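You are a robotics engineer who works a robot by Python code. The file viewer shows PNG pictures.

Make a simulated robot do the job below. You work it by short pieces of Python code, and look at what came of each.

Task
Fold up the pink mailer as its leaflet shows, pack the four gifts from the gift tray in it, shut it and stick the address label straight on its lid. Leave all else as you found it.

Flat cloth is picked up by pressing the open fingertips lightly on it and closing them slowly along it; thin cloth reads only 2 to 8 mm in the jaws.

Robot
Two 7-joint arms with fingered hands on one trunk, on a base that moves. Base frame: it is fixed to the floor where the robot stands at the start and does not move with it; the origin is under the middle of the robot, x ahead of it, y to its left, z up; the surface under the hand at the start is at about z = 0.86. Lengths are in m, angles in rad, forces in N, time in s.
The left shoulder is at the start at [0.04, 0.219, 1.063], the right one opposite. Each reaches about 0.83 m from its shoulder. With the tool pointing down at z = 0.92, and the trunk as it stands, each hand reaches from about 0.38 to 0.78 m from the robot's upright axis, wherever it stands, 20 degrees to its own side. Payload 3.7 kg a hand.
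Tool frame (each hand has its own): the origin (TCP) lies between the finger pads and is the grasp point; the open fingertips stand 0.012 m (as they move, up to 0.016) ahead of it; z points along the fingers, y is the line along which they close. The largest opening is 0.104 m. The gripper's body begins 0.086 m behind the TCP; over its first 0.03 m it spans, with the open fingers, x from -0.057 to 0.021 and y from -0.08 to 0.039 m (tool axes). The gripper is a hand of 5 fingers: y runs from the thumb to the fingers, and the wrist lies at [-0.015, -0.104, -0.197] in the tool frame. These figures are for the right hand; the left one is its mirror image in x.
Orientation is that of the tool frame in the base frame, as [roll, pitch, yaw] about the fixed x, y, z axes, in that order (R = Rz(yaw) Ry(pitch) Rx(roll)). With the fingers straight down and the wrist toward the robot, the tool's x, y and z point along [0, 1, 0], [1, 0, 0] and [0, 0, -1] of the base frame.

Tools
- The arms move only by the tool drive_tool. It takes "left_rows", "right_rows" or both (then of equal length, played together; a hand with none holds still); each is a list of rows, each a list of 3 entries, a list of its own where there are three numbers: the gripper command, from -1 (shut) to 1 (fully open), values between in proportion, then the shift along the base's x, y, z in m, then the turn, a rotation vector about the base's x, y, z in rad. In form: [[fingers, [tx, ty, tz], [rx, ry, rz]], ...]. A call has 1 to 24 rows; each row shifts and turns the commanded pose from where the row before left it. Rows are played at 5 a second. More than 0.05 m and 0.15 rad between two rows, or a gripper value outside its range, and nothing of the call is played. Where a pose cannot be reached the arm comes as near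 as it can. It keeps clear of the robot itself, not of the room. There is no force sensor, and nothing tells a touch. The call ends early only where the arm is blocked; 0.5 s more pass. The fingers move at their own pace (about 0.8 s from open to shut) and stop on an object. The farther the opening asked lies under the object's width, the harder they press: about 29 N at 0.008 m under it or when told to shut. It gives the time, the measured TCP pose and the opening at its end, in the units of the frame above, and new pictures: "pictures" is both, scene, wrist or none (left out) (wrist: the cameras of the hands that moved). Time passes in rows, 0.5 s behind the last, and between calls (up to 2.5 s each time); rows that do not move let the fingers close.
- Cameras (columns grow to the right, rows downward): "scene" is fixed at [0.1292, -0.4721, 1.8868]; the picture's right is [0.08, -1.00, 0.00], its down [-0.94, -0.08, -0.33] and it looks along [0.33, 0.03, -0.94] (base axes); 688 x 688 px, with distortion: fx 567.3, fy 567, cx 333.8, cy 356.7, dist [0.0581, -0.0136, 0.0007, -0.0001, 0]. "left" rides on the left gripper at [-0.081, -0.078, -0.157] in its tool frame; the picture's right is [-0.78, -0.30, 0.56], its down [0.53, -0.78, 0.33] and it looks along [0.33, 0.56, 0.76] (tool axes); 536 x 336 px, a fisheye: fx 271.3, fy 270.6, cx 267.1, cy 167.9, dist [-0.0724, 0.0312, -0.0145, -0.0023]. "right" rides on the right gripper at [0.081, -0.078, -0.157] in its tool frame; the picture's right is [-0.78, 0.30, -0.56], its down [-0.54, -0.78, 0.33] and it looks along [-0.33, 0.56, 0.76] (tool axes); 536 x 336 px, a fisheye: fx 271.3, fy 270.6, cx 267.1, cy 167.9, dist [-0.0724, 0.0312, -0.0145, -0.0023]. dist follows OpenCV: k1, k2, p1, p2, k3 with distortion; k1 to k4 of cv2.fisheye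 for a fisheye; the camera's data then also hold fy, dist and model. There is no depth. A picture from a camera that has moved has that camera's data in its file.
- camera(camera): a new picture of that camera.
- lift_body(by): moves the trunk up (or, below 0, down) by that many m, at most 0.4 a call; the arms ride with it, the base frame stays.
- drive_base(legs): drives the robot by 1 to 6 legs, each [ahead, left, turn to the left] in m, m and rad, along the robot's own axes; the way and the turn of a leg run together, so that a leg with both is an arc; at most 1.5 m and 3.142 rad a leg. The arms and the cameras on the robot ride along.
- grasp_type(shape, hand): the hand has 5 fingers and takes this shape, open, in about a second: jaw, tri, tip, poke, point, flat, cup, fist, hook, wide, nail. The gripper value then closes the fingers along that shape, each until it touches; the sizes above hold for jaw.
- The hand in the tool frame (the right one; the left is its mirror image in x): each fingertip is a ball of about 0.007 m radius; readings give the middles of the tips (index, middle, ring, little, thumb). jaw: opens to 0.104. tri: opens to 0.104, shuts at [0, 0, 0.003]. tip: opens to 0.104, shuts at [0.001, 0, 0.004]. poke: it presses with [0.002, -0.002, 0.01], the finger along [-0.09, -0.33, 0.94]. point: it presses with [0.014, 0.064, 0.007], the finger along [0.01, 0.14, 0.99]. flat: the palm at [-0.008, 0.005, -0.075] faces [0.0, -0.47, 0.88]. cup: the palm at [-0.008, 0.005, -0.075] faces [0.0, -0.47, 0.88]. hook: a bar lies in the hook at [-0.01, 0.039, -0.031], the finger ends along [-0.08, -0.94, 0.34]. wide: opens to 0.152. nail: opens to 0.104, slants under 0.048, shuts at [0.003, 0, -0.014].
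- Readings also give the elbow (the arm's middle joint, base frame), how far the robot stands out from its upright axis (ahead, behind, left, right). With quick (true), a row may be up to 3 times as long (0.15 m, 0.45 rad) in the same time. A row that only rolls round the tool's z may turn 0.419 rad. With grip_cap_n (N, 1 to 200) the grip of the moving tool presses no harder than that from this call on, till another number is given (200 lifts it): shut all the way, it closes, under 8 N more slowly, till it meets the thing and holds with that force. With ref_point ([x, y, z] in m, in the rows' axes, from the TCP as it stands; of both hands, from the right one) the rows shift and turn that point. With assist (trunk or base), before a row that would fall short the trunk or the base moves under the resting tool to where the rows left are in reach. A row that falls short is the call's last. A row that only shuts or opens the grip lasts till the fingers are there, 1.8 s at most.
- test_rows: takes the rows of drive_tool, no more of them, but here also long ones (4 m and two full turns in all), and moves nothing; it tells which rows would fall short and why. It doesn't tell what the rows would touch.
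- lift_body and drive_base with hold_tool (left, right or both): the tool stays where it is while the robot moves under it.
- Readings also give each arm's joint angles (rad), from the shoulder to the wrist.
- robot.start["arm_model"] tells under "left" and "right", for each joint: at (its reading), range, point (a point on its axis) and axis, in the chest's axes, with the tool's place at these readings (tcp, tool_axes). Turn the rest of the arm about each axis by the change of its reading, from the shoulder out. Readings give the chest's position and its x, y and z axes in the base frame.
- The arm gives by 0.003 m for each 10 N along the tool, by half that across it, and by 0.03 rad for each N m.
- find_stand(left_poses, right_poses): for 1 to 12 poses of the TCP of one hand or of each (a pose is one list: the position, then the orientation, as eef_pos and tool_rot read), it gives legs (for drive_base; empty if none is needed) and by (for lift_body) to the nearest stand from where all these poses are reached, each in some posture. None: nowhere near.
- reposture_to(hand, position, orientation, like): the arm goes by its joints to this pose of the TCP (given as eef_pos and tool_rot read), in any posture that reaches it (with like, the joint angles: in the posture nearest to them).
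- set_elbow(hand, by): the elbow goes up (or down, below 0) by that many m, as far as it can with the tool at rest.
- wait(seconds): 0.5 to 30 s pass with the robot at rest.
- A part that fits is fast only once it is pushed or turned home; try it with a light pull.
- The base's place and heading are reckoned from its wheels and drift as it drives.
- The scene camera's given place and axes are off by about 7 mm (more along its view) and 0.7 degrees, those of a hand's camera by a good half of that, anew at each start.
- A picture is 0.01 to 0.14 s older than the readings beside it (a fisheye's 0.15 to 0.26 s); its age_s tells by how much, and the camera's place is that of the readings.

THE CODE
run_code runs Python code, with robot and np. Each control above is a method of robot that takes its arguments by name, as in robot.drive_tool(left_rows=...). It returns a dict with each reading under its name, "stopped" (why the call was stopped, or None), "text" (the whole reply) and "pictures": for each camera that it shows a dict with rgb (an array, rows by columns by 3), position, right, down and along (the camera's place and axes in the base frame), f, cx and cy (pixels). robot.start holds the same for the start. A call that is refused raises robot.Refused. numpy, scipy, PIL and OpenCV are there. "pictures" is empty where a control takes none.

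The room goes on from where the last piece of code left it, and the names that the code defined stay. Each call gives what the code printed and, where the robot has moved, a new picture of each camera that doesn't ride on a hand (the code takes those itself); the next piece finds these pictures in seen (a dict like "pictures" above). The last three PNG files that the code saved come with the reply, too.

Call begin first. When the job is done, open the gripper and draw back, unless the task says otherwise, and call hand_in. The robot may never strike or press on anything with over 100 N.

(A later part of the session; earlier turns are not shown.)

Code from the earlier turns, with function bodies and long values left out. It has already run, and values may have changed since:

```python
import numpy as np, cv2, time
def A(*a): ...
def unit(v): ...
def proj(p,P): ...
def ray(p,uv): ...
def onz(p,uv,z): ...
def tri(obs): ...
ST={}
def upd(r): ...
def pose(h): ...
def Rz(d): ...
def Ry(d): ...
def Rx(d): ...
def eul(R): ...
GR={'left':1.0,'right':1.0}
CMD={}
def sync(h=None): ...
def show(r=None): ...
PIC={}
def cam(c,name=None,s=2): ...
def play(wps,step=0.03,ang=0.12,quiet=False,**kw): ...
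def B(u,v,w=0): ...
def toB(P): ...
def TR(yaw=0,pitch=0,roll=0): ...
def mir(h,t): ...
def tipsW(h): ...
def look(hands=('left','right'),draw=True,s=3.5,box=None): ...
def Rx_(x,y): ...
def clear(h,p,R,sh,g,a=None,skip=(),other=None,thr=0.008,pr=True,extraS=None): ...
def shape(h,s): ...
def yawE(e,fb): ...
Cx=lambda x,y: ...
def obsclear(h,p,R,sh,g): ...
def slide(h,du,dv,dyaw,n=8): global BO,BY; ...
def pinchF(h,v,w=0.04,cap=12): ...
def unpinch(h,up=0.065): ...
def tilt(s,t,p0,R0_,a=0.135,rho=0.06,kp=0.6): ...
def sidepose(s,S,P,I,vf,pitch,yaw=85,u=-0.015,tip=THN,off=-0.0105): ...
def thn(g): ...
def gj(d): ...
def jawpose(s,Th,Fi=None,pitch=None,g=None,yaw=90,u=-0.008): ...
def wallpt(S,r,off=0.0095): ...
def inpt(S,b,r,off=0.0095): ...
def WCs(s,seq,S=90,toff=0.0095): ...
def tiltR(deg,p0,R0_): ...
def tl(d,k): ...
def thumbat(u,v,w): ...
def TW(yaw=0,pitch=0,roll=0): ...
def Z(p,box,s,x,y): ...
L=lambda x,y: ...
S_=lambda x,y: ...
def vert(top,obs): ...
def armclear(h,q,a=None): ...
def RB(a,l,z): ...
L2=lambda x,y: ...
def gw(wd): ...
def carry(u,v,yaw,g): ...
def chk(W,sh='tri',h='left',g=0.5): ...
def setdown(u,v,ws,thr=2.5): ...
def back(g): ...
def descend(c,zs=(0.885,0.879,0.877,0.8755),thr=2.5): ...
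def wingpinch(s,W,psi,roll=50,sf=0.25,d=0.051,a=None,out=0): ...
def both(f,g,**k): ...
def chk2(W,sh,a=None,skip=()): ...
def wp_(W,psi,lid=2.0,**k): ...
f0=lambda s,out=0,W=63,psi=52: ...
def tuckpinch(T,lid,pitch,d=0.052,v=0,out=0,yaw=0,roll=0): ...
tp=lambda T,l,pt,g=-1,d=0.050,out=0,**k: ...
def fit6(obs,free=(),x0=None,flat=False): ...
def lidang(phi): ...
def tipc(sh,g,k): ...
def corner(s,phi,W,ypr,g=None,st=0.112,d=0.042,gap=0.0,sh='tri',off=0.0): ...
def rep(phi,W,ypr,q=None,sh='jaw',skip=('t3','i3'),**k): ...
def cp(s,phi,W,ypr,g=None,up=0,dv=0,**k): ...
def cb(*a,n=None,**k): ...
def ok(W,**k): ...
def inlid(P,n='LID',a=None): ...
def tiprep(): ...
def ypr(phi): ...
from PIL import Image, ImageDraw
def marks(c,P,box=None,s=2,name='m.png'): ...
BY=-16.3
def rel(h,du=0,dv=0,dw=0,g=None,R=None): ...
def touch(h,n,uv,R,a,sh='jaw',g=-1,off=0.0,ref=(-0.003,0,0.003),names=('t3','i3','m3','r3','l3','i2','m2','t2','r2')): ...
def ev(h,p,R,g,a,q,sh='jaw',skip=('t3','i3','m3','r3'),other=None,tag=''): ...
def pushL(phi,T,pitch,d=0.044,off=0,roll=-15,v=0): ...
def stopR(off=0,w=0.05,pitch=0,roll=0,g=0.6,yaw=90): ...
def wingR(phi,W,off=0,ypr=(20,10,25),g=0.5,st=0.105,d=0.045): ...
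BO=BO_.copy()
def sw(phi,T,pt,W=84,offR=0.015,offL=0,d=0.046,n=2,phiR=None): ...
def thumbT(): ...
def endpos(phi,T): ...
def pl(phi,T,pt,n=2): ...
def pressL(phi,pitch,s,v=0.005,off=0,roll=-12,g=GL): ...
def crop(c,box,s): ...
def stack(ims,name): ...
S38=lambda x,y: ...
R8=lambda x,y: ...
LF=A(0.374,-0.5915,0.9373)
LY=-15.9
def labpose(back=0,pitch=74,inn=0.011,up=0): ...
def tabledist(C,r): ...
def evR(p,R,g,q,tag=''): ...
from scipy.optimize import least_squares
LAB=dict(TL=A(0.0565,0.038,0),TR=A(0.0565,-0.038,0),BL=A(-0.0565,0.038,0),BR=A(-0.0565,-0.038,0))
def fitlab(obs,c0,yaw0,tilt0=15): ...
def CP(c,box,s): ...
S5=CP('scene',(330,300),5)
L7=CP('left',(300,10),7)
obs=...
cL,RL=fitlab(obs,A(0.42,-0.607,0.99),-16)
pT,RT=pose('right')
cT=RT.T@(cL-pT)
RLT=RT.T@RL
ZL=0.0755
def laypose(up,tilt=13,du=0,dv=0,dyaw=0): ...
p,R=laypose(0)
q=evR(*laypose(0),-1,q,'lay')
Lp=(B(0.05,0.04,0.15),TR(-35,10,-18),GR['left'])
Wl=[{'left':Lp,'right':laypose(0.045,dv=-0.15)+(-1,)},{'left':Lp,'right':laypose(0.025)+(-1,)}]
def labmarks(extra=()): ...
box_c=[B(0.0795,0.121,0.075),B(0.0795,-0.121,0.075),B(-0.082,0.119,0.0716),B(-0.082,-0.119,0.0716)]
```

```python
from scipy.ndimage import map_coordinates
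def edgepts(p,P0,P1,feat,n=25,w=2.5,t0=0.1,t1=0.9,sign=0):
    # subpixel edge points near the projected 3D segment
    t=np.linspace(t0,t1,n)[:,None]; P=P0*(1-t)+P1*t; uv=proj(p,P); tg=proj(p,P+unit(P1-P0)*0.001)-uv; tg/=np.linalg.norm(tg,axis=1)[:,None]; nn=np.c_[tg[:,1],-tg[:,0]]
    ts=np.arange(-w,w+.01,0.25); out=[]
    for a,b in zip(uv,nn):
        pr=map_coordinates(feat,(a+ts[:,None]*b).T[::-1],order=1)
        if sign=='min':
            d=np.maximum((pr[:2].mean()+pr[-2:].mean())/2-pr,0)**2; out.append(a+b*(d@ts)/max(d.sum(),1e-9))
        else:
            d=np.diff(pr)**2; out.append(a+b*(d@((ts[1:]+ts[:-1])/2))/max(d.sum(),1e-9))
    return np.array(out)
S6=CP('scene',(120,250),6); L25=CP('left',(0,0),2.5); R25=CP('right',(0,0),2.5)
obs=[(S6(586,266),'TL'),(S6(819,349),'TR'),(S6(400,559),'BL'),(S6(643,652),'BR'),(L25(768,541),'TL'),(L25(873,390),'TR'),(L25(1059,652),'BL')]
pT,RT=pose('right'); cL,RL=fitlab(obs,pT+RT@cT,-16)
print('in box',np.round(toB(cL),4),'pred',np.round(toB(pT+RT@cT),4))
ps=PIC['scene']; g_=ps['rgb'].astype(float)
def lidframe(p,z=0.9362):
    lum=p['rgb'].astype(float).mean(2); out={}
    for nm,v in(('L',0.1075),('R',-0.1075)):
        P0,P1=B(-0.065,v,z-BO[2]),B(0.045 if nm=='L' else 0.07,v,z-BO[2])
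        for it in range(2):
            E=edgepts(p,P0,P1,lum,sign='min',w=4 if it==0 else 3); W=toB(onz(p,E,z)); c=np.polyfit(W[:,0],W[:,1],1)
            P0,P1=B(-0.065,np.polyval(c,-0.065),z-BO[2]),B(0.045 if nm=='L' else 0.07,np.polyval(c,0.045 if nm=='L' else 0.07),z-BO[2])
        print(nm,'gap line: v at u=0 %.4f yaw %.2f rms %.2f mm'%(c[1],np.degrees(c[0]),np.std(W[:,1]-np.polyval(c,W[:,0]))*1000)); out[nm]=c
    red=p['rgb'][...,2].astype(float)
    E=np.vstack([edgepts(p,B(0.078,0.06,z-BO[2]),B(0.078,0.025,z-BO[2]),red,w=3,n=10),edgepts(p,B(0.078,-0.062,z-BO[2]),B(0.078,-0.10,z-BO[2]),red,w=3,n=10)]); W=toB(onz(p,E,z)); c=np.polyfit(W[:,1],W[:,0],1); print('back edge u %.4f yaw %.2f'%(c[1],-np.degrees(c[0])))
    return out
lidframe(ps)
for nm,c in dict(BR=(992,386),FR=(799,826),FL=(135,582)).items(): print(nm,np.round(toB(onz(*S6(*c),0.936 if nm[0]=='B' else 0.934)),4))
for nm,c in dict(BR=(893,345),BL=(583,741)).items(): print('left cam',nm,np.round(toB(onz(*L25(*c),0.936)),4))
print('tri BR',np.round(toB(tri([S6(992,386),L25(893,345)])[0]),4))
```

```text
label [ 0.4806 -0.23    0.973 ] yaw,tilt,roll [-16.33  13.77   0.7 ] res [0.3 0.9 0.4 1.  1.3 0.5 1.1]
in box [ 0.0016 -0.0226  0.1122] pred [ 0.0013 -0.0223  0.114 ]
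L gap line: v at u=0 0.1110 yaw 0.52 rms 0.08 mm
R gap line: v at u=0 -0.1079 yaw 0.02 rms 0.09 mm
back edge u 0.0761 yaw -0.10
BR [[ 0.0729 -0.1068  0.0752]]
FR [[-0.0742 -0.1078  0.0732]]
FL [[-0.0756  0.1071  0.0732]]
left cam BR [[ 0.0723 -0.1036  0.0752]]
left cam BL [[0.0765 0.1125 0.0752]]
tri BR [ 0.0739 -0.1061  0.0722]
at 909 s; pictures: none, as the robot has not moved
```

```python
def pokeL(u,v,w,R=None):
    R=TR(-35,10,-18) if R is None else R
    return B(u,v,w+0.007)-R@mir('left',A(0.003,-0.002,0.002)),R,GR['left']
lp=lambda up,**k:laypose(up,du=-0.0015,dv=0.001,dyaw=0.1,**k)+(-1,)
Wl=[{'left':pokeL(0.048,-0.0215,0.11),'right':lp(0.012)},{'left':pokeL(0.048,-0.0215,0.092),'right':lp(0.003),'step':0.005},{'left':pokeL(0.048,-0.0215,0.086),'right':lp(-0.002),'n':3}]
clear('left',*Wl[-1]['left'][:2],'poke',1,other=('right',)+Wl[-1]['right'][:2]+('tri',-1),thr=0.04)
assert ok(Wl); play(Wl,step=0.012); upd(robot.wait(seconds=0.7))
print(np.round(toB(tipsW('left')[0]),4),np.round(toB(tipsW('right')[[0,1,4]]),4))
look(draw=False)
tgt=[B(u_,v_,0.075) for u_ in(0.055,-0.058) for v_ in(0.0165,-0.0595)]
marks('scene',tgt,(120,250,320,450),6,'s.png'); marks('left',tgt,None,2.5,'l.png'); marks('right',labmarks(),None,2.5,'r.png')
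```

```text
[(11.3, 'i3', 'LID'), (24.4, 'i2', 'LID'), (27.3, 'i3', 'B'), (32.0, 'i2', 'B'), (32.7, 't2', 'LID'), (33.2, 't3', 'LID'), (38.5, 'm2', 'LID')]
L [ 0.5292 -0.2407  0.9547] [169.3  18.   35.4] open 0.0  err [-0.1  0.5 -0.4] ang 0.4 q [ 1.13  0.29 -0.86  1.02  1.3  -0.99 -0.11] elb [0.29 0.11 1.07]
R [ 0.4327 -0.2161  0.96  ] [100.   -3.3  73.7] open 0.0  err [-0.8  0.7  2.3] ang 0.2 q [ 0.94  0.17 -1.79  1.44 -1.09 -1.66  1.98] elb [ 0.11 -0.41  1.  ]
t 912.4 stopped None
[ 0.0492 -0.0224  0.092 ] [[-0.0431 -0.0141  0.1033]
 [-0.043  -0.0323  0.1032]
 [-0.0469 -0.0223  0.0927]]
at 913 s; pictures: scene, s.png, l.png, r.png
```

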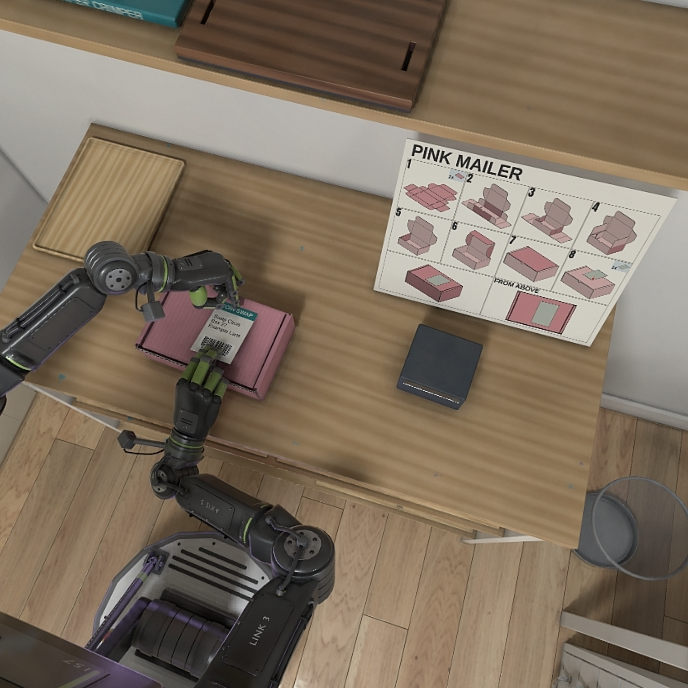

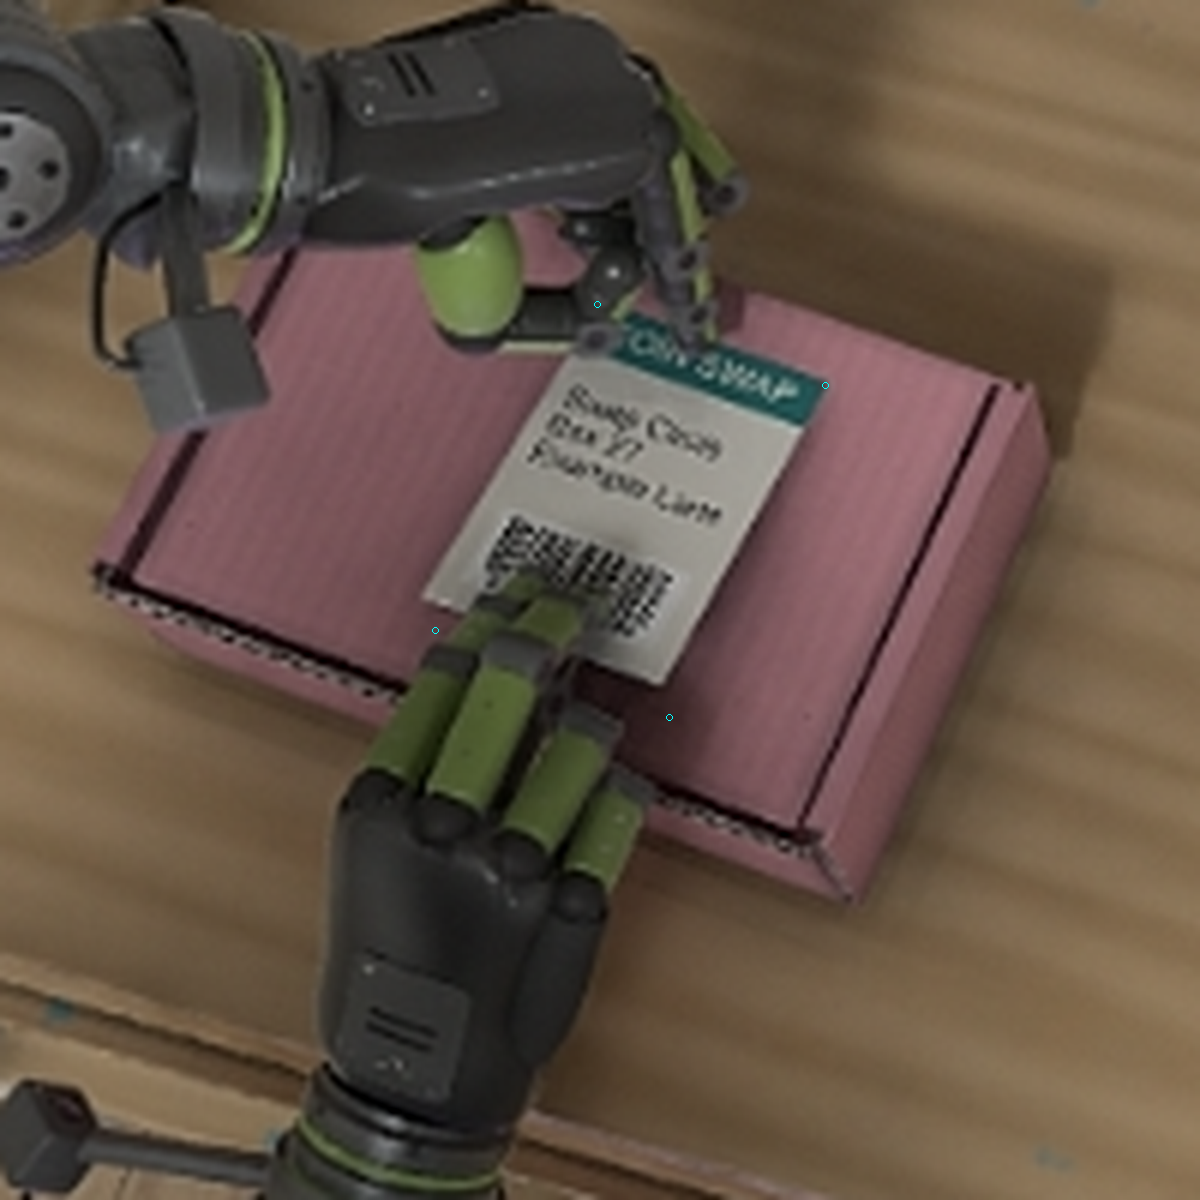

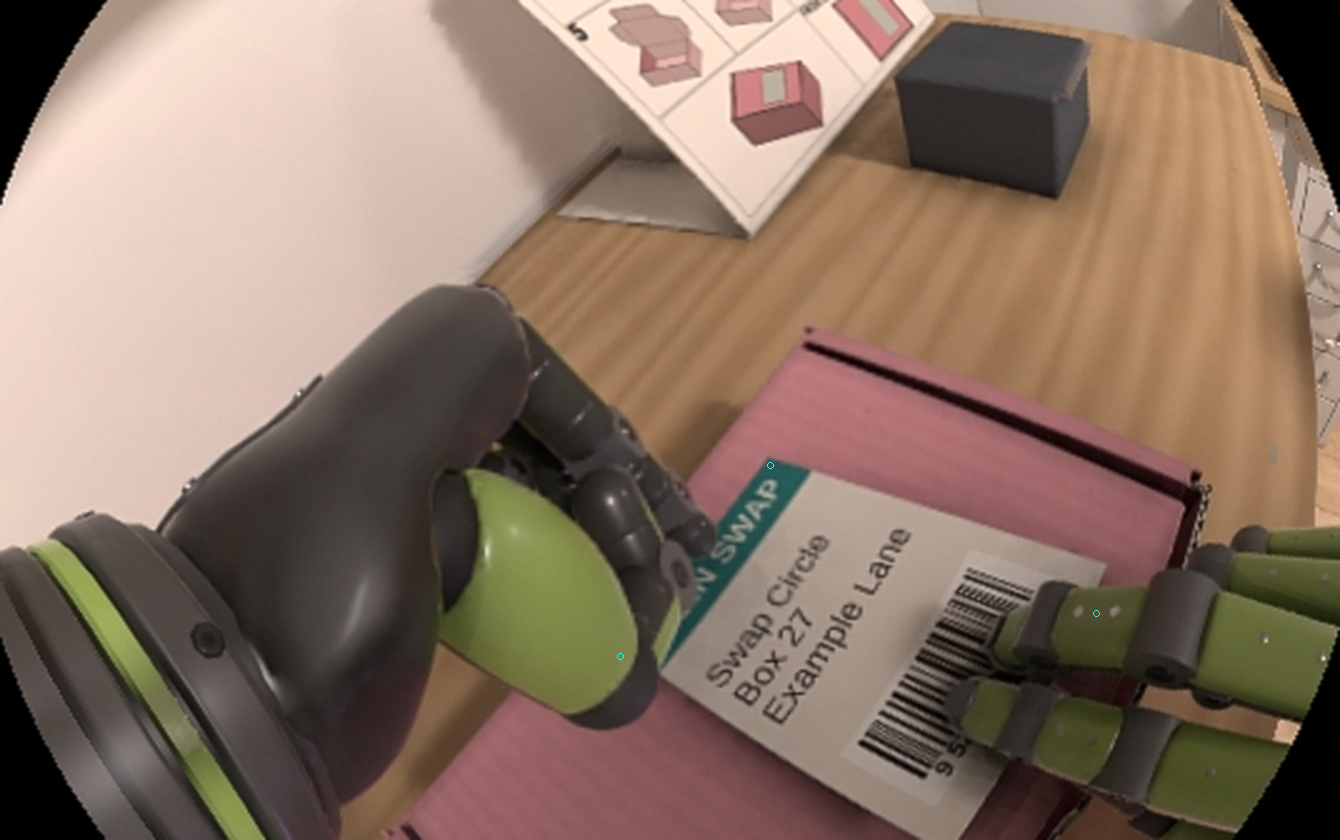

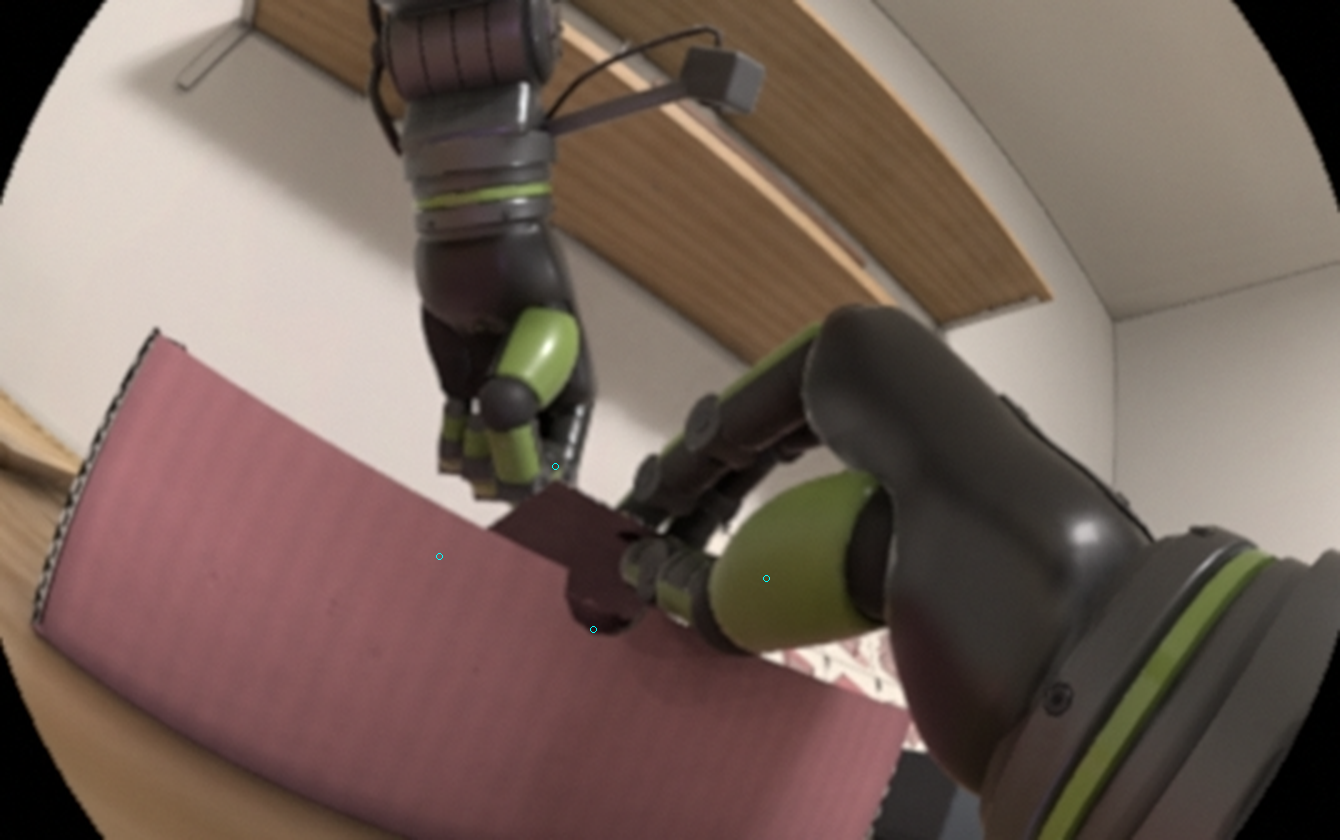

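```python
Wl=[{'left':pokeL(0.048,-0.021,0.082),'right':lp(-0.005),'n':3},{'left':pokeL(0.048,-0.021,0.0758),'right':lp(-0.005),'n':4}]
play(Wl,step=0.003); upd(robot.wait(seconds=0.7))
print(np.round(toB(tipsW('left')[0]),4),np.round(toB(tipsW('right')[[0,1,4]]),4)); show()
look(draw=False)
marks('scene',tgt,(120,250,320,450),6,'s.png'); marks('left',tgt,None,2.5,'l.png'); marks('right',labmarks(),None,2.5,'r.png')
```

```text
L [ 0.5312 -0.2403  0.946 ] [169.3  18.   35.4] open 0.0  err [1.8 0.4 1.1] ang 0.4 q [ 1.12  0.29 -0.89  1.    1.33 -0.96 -0.13] elb [0.29 0.1  1.07]
R [ 0.433  -0.2164  0.9572] [100.1  -3.3  73.7] open 0.0  err [-0.5  0.4  2.5] ang 0.3 q [ 0.94  0.16 -1.79  1.43 -1.09 -1.66  1.99] elb [ 0.1  -0.41  1.  ]
t 914.9 stopped None
[ 0.0529 -0.0212  0.0831] [[-0.0433 -0.014   0.1007]
 [-0.0426 -0.0318  0.101 ]
 [-0.0473 -0.0227  0.0914]]
L [ 0.5315 -0.24    0.946 ] [169.1  18.   35.2] open 0.0  err [2.1 0.7 1.1] ang 0.5 q [ 1.12  0.29 -0.89  1.    1.33 -0.96 -0.14] elb [0.29 0.1  1.07]
R [ 0.4331 -0.2163  0.9571] [100.   -3.3  73.7] open 0.0  err [-0.4  0.5  2.4] ang 0.2 q [ 0.94  0.16 -1.79  1.43 -1.09 -1.65  1.99] elb [ 0.1  -0.41  1.  ]
t 915.6 stopped None
at 916 s; pictures: scene, s.png, l.png, r.png
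```

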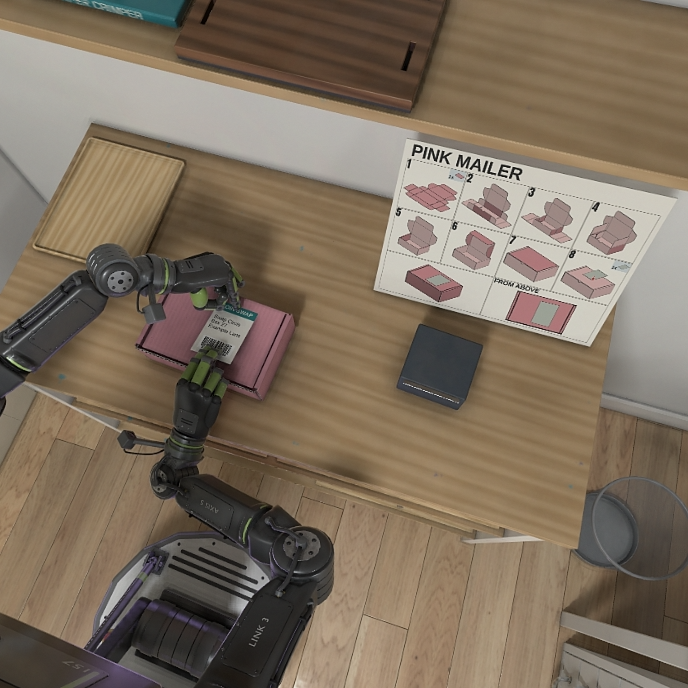

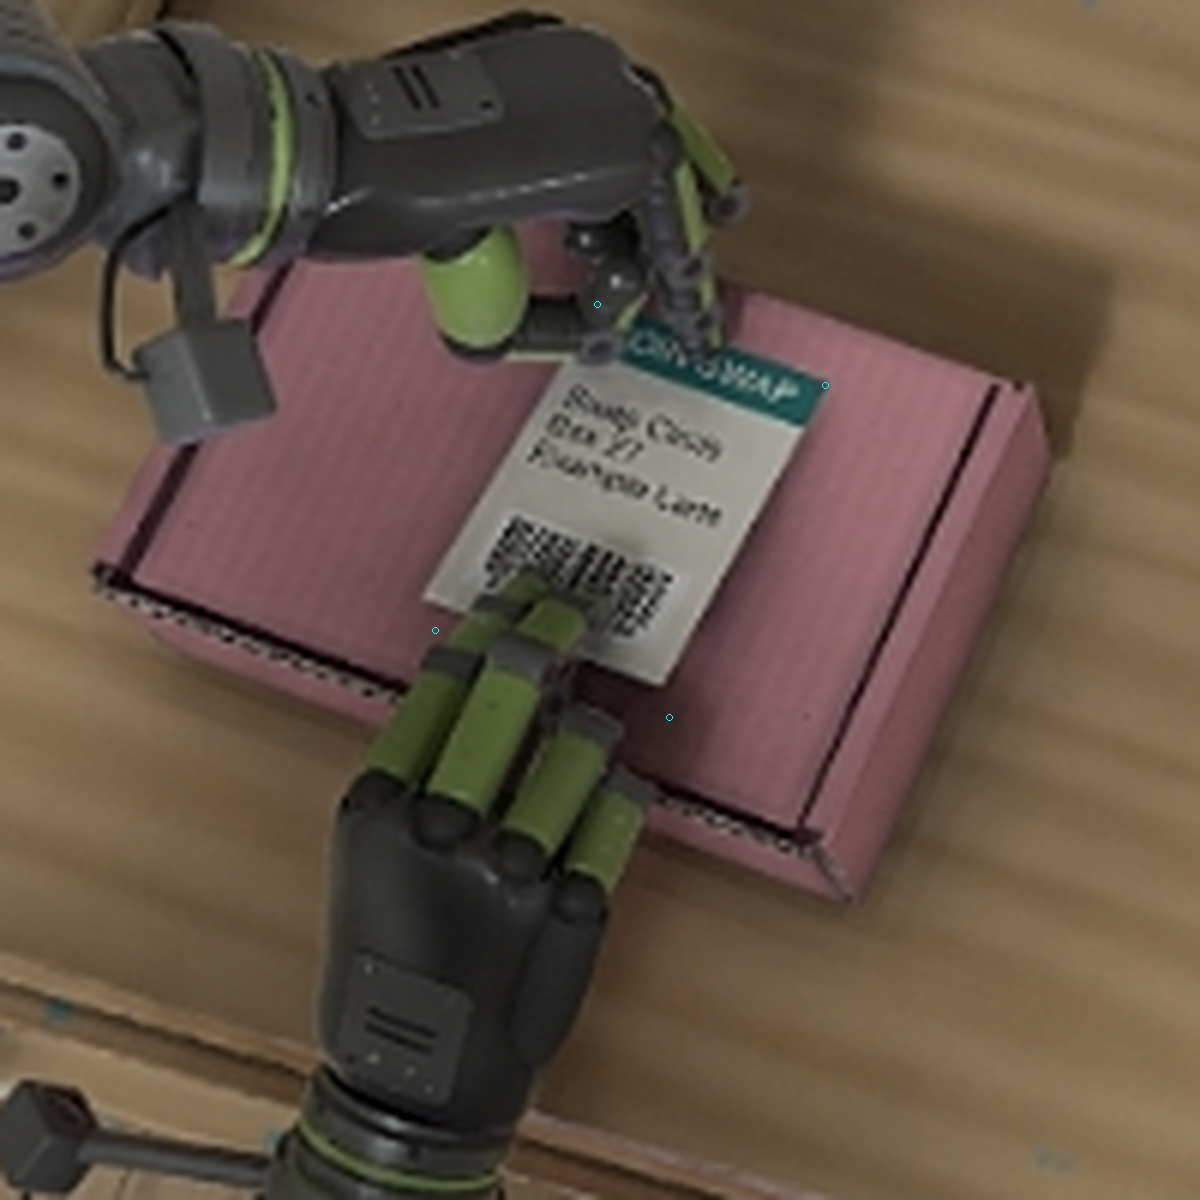

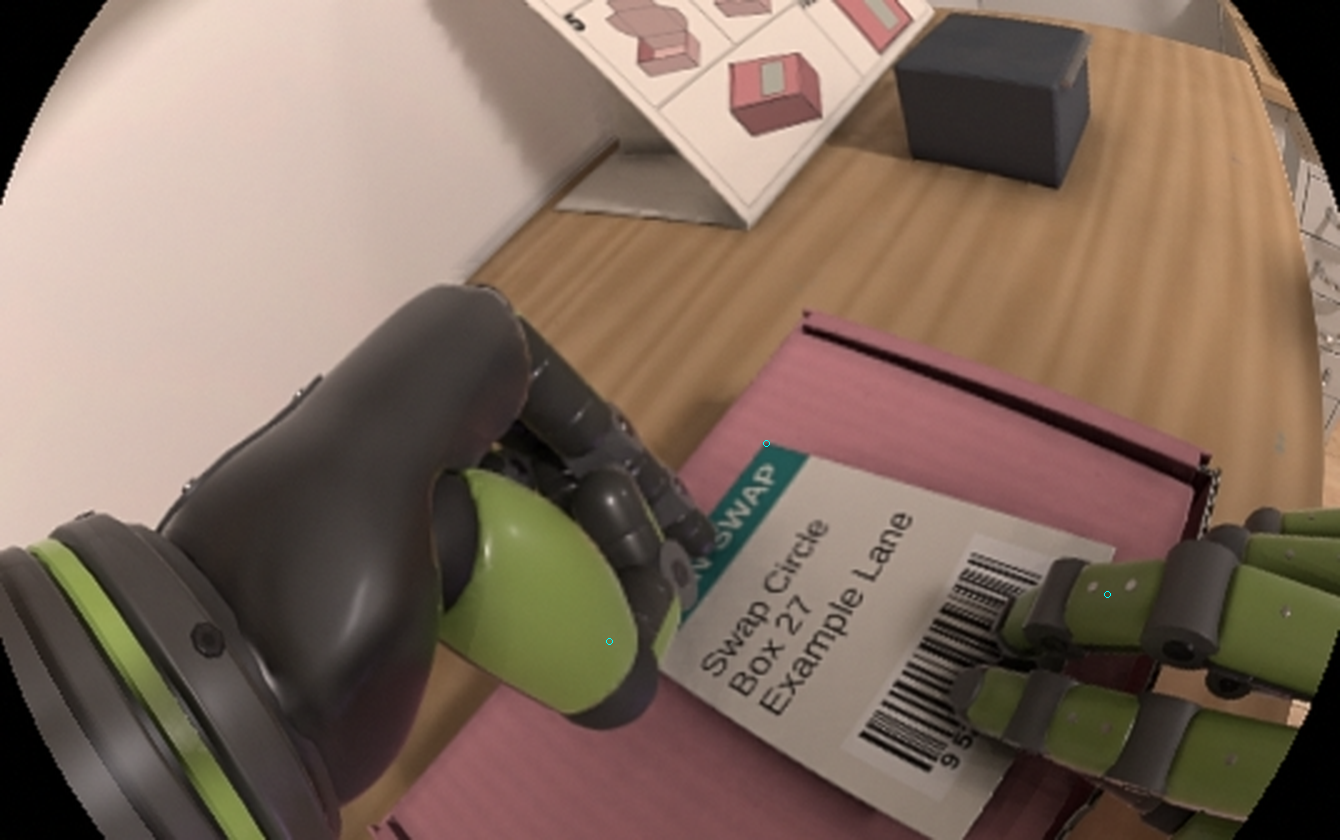

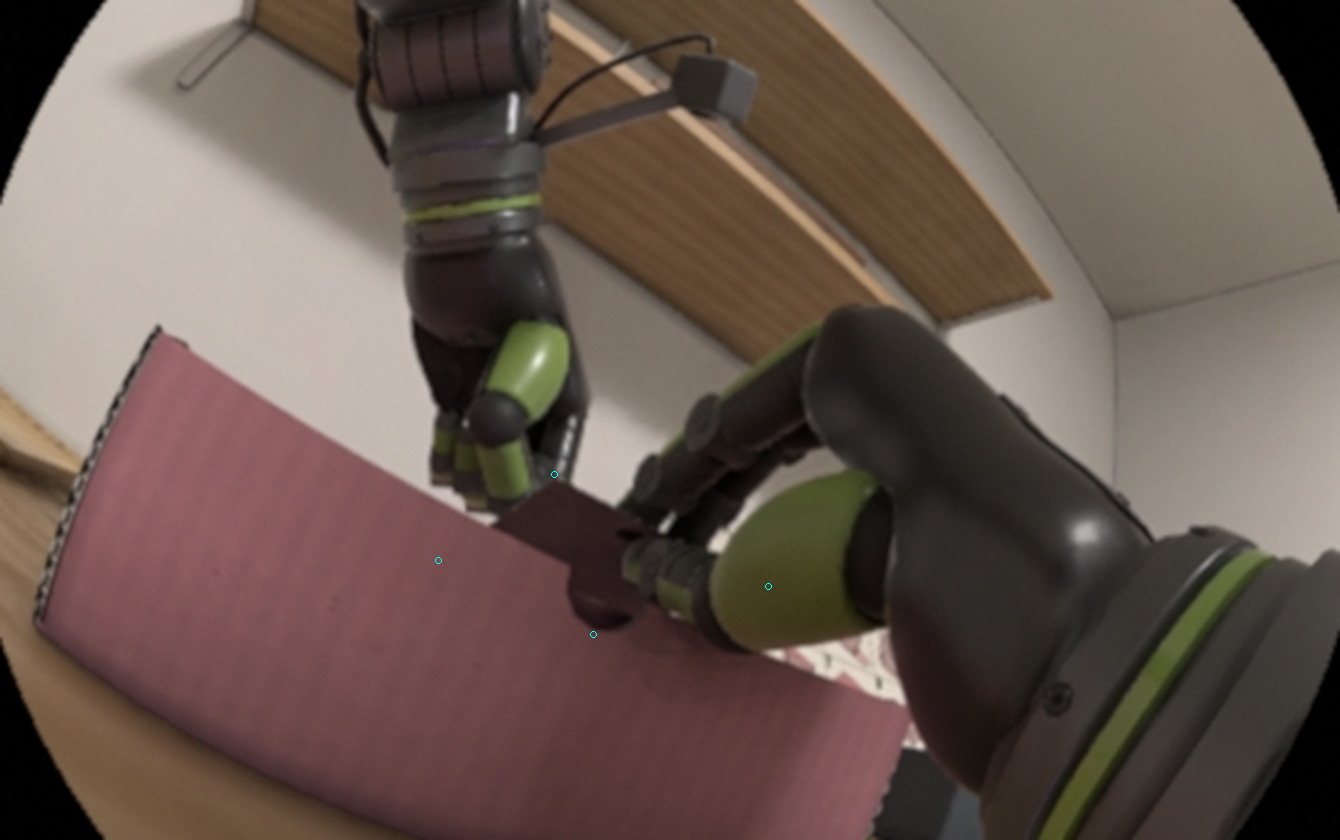

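```python
p,R,_=lp(-0.005)
Wl=[{'right':(p+A(0,0,0.002),R,-0.9),'n':2},{'right':(p+A(0,0,0.005),R,-0.78),'n':3}]
play(Wl,step=0.003); print(np.round(toB(tipsW('right')[[0,1,4]]),4))
cam('scene'); ims=[crop('scene',(170,285,280,385),6)]
Wl=[{'right':(p+Rz(BY)@A(-0.012,0,0.005),R,-0.78),'step':0.003},{'right':(p+Rz(BY)@A(-0.03,0,0.005),R,-0.78),'step':0.005},{'right':(p+Rz(BY)@A(-0.065,0,0.012),R,-0.78),'step':0.012}]
assert ok(Wl); play(Wl); upd(robot.wait(seconds=0.7))
print(np.round(toB(tipsW('left')[0]),4))
look(draw=False)
marks('scene',tgt,(120,250,320,450),6,'s.png'); marks('left',tgt,None,2.5,'l.png'); ims.append(crop('scene',(170,285,280,385),6)); stack(ims,'r.png')
```

```text
L [ 0.5309 -0.24    0.946 ] [169.3  17.9  35.4] open 0.0  err [1.5 0.7 1.1] ang 0.3 q [ 1.12  0.29 -0.89  1.    1.32 -0.96 -0.13] elb [0.29 0.11 1.07]
R [ 0.4319 -0.2187  0.9633] [100.1  -3.5  73.8] open 0.0132  err [-1.6 -1.9  3.6] ang 0.4 q [ 0.95  0.17 -1.78  1.45 -1.08 -1.65  1.98] elb [ 0.1  -0.41  1.  ]
t 917.0 stopped None
[[-0.0426 -0.0171  0.1152]
 [-0.0416 -0.0352  0.1137]
 [-0.0496 -0.0254  0.0917]]
L [ 0.5301 -0.241   0.9448] [169.4  17.9  35.4] open 0.0  err [ 0.7 -0.3 -0.1] ang 0.2 q [ 1.12  0.29 -0.89  1.    1.32 -0.96 -0.13] elb [0.29 0.11 1.07]
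R [ 0.3701 -0.1983  0.9681] [100.   -3.3  73.6] open 0.0124  err [-1.   0.2  1.4] ang 0.3 q [ 0.81  0.22 -1.72  1.66 -1.25 -1.7   1.8 ] elb [ 0.07 -0.42  0.97]
t 920.4 stopped None
[ 0.0542 -0.0222  0.0823]
at 921 s; pictures: scene, s.png, l.png, r.png
```

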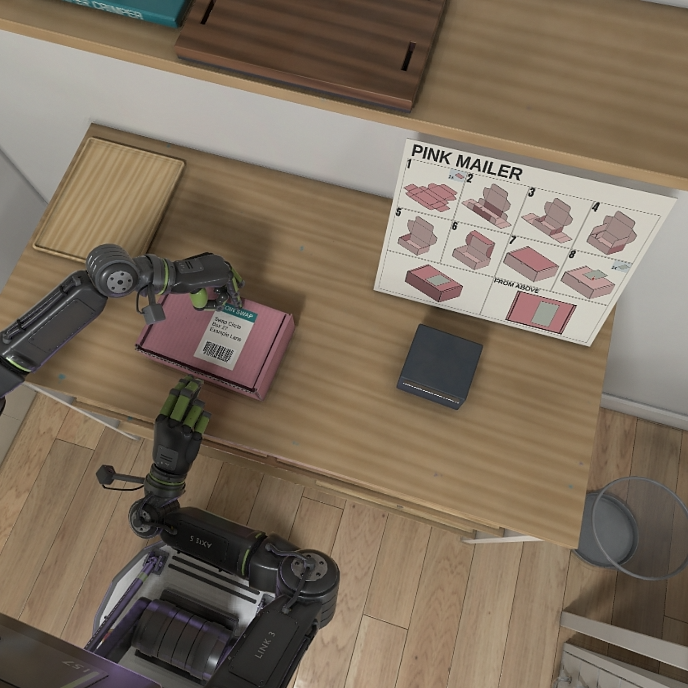

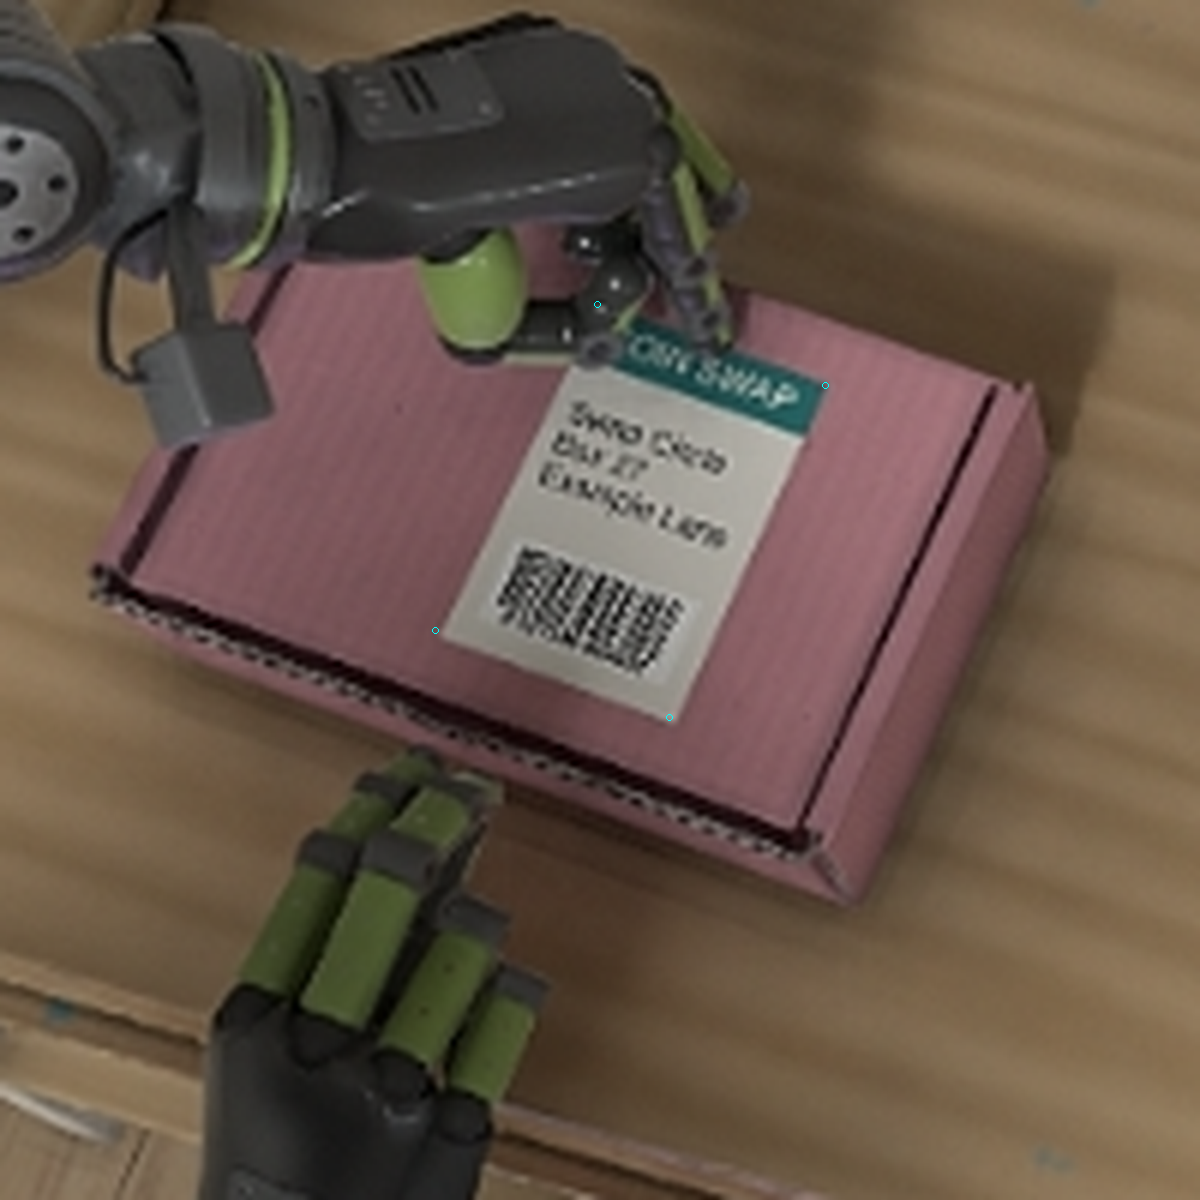

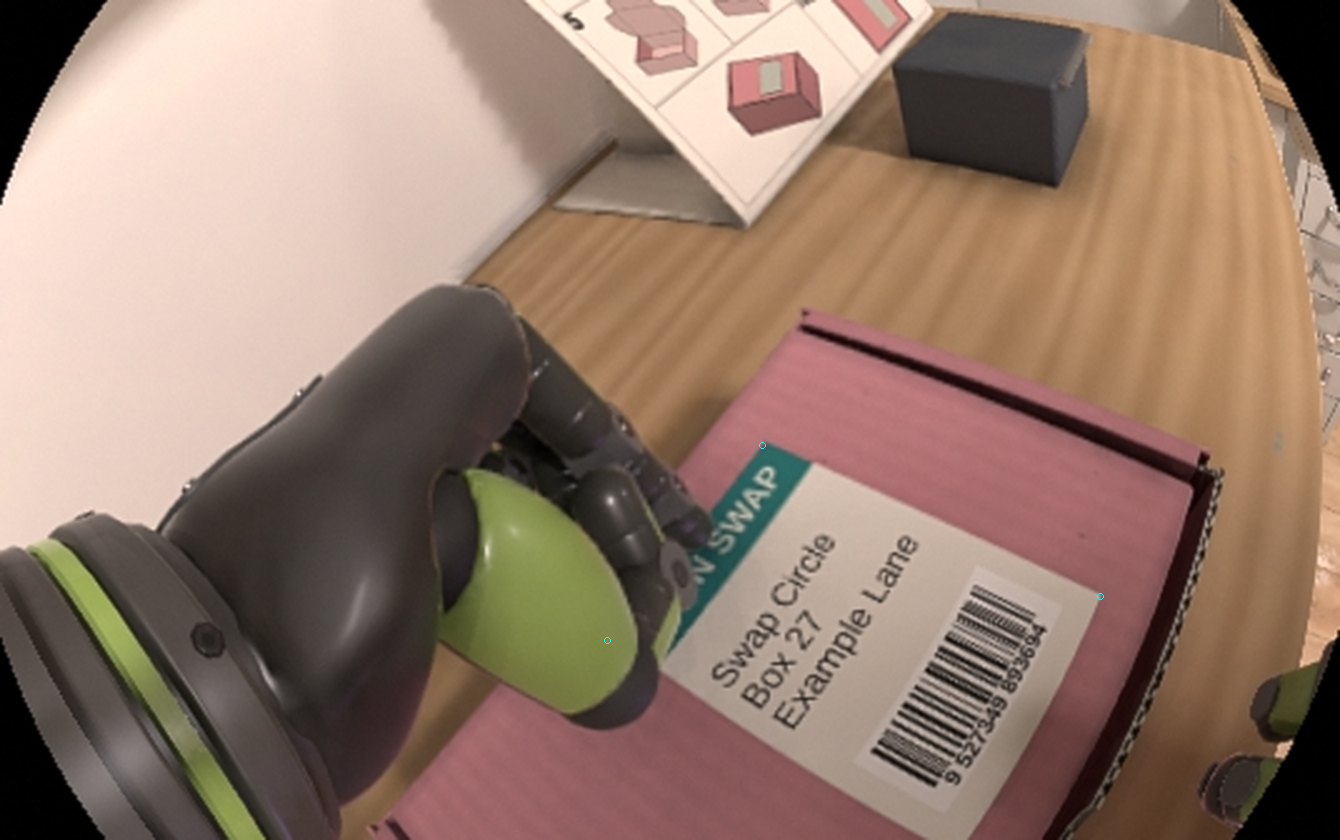

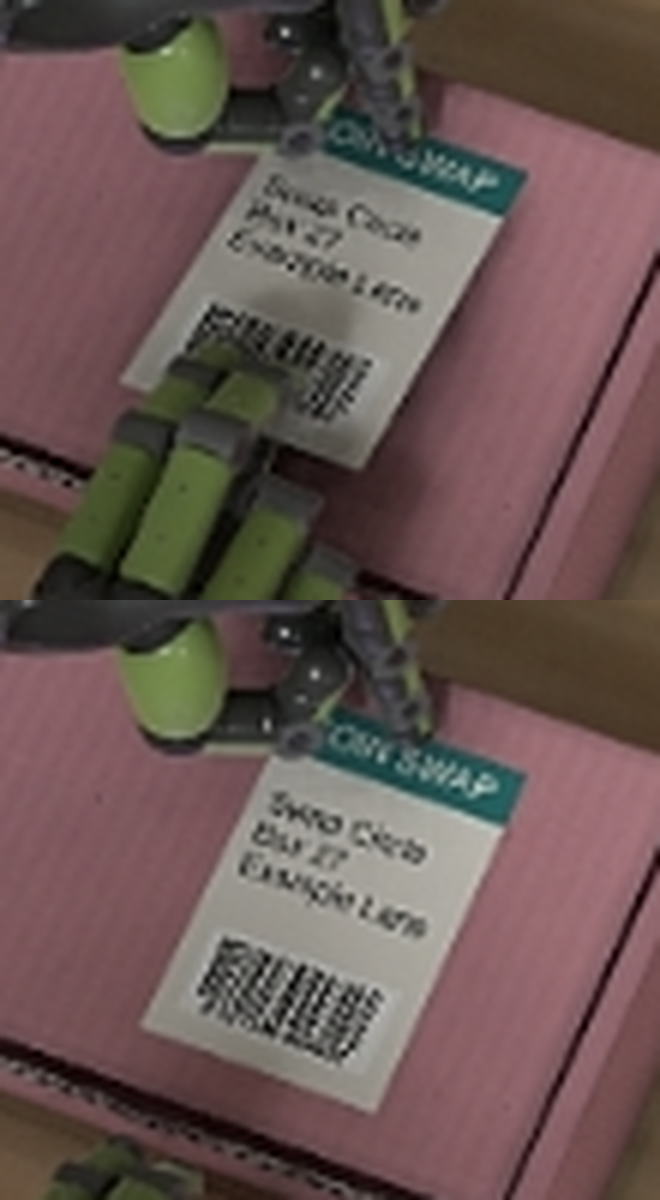

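```python
Wl=[{'left':pokeL(0.048,-0.021,0.088),'n':3,'right':(B(-0.15,-0.05,0.13),TR(0,70,0),-0.5)},{'left':pokeL(0.05,0.06,0.15,TR(-25,0,-12)),'right':(B(-0.12,-0.20,0.17),TR(15,45,10),-0.5)}]
assert ok(Wl); play(Wl,step=0.02,grip_cap_n=200); upd(robot.wait(seconds=0.6))
look(draw=False)
def labmeas(p,z=0.9358,u0=-0.0015,v0=-0.022):
    feat=p['rgb'][...,1].astype(float)/np.maximum(p['rgb'][...,0].astype(float),1); res={}
    for nm,a,b in(('left',(-0.05,0.038),(0.035,0.038)),('right',(-0.05,-0.038),(0.035,-0.038)),('near',(-0.0565,-0.034),(-0.0565,0.034)),('far',(0.0565,-0.034),(0.0565,0.034))):
        P0,P1=B(u0+a[0],v0+a[1],z-BO[2]),B(u0+b[0],v0+b[1],z-BO[2]); ft=p['rgb'][...,1].astype(float) if nm!='far' else p['rgb'][...,0].astype(float)
        W=toB(onz(p,edgepts(p,P0,P1,ft,w=3.5,n=40,t0=0,t1=1),z))
        if nm in('left','right'): c=np.polyfit(W[:,0],W[:,1],1); print(nm,'v %.4f yaw %.2f rms %.2f'%(c[1],np.degrees(c[0]),1000*np.std(W[:,1]-np.polyval(c,W[:,0]))))
        else: c=np.polyfit(W[:,1]-v0,W[:,0],1); print(nm,'u %.4f yaw %.2f rms %.2f'%(c[1],-np.degrees(c[0]),1000*np.std(W[:,0]-np.polyval(c,W[:,1]-v0))))
labmeas(PIC['scene']); lidframe(PIC['scene'])
def rect(p,z=0.9358,s=4000,ur=(0.10,-0.10),vr=(0.14,-0.14)):
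    us=np.arange(ur[0],ur[1],-1/s); vs=np.arange(vr[0],vr[1],-1/s); U,V=np.meshgrid(us,vs,indexing='ij')
    P=np.c_[U.ravel(),V.ravel(),np.full(U.size,z-BO[2])]@Rz(BY).T+BO; uv=proj(p,P).astype(np.float32).reshape(*U.shape,2)
    return Image.fromarray(cv2.remap(p['rgb'],uv[...,0],uv[...,1],cv2.INTER_CUBIC))
rect(PIC['scene']).save('s.png')
```

```text
L [ 0.5551 -0.1614  1.0187] [-179.9   12.4   48.5] open 0.0  err [ 1.1  1.7 -0.4] ang 0.4 q [ 1.3   0.4  -0.92  1.08  1.21 -1.23  0.14] elb [0.3  0.14 1.13]
R [ 0.3115 -0.3653  1.031 ] [134.4  -7.   95.9] open 0.0262  err [-2.5  0.7  0.2] ang 0.2 q [ 1.16  1.22 -1.54  2.37 -0.32 -0.76  1.77] elb [-0.1  -0.62  1.14]
t 924.7 stopped None
left v 0.0148 yaw -0.06 rms 0.81
right v -0.0607 yaw 0.57 rms 0.16
near u -0.0591 yaw 0.18 rms 0.18
far u 0.0539 yaw 0.37 rms 1.06
L gap line: v at u=0 0.1111 yaw 0.65 rms 0.09 mm
R gap line: v at u=0 -0.1078 yaw 0.10 rms 0.09 mm
back edge u 0.0755 yaw 0.01
at 925 s; pictures: scene, l.png, r.png, s.png
```

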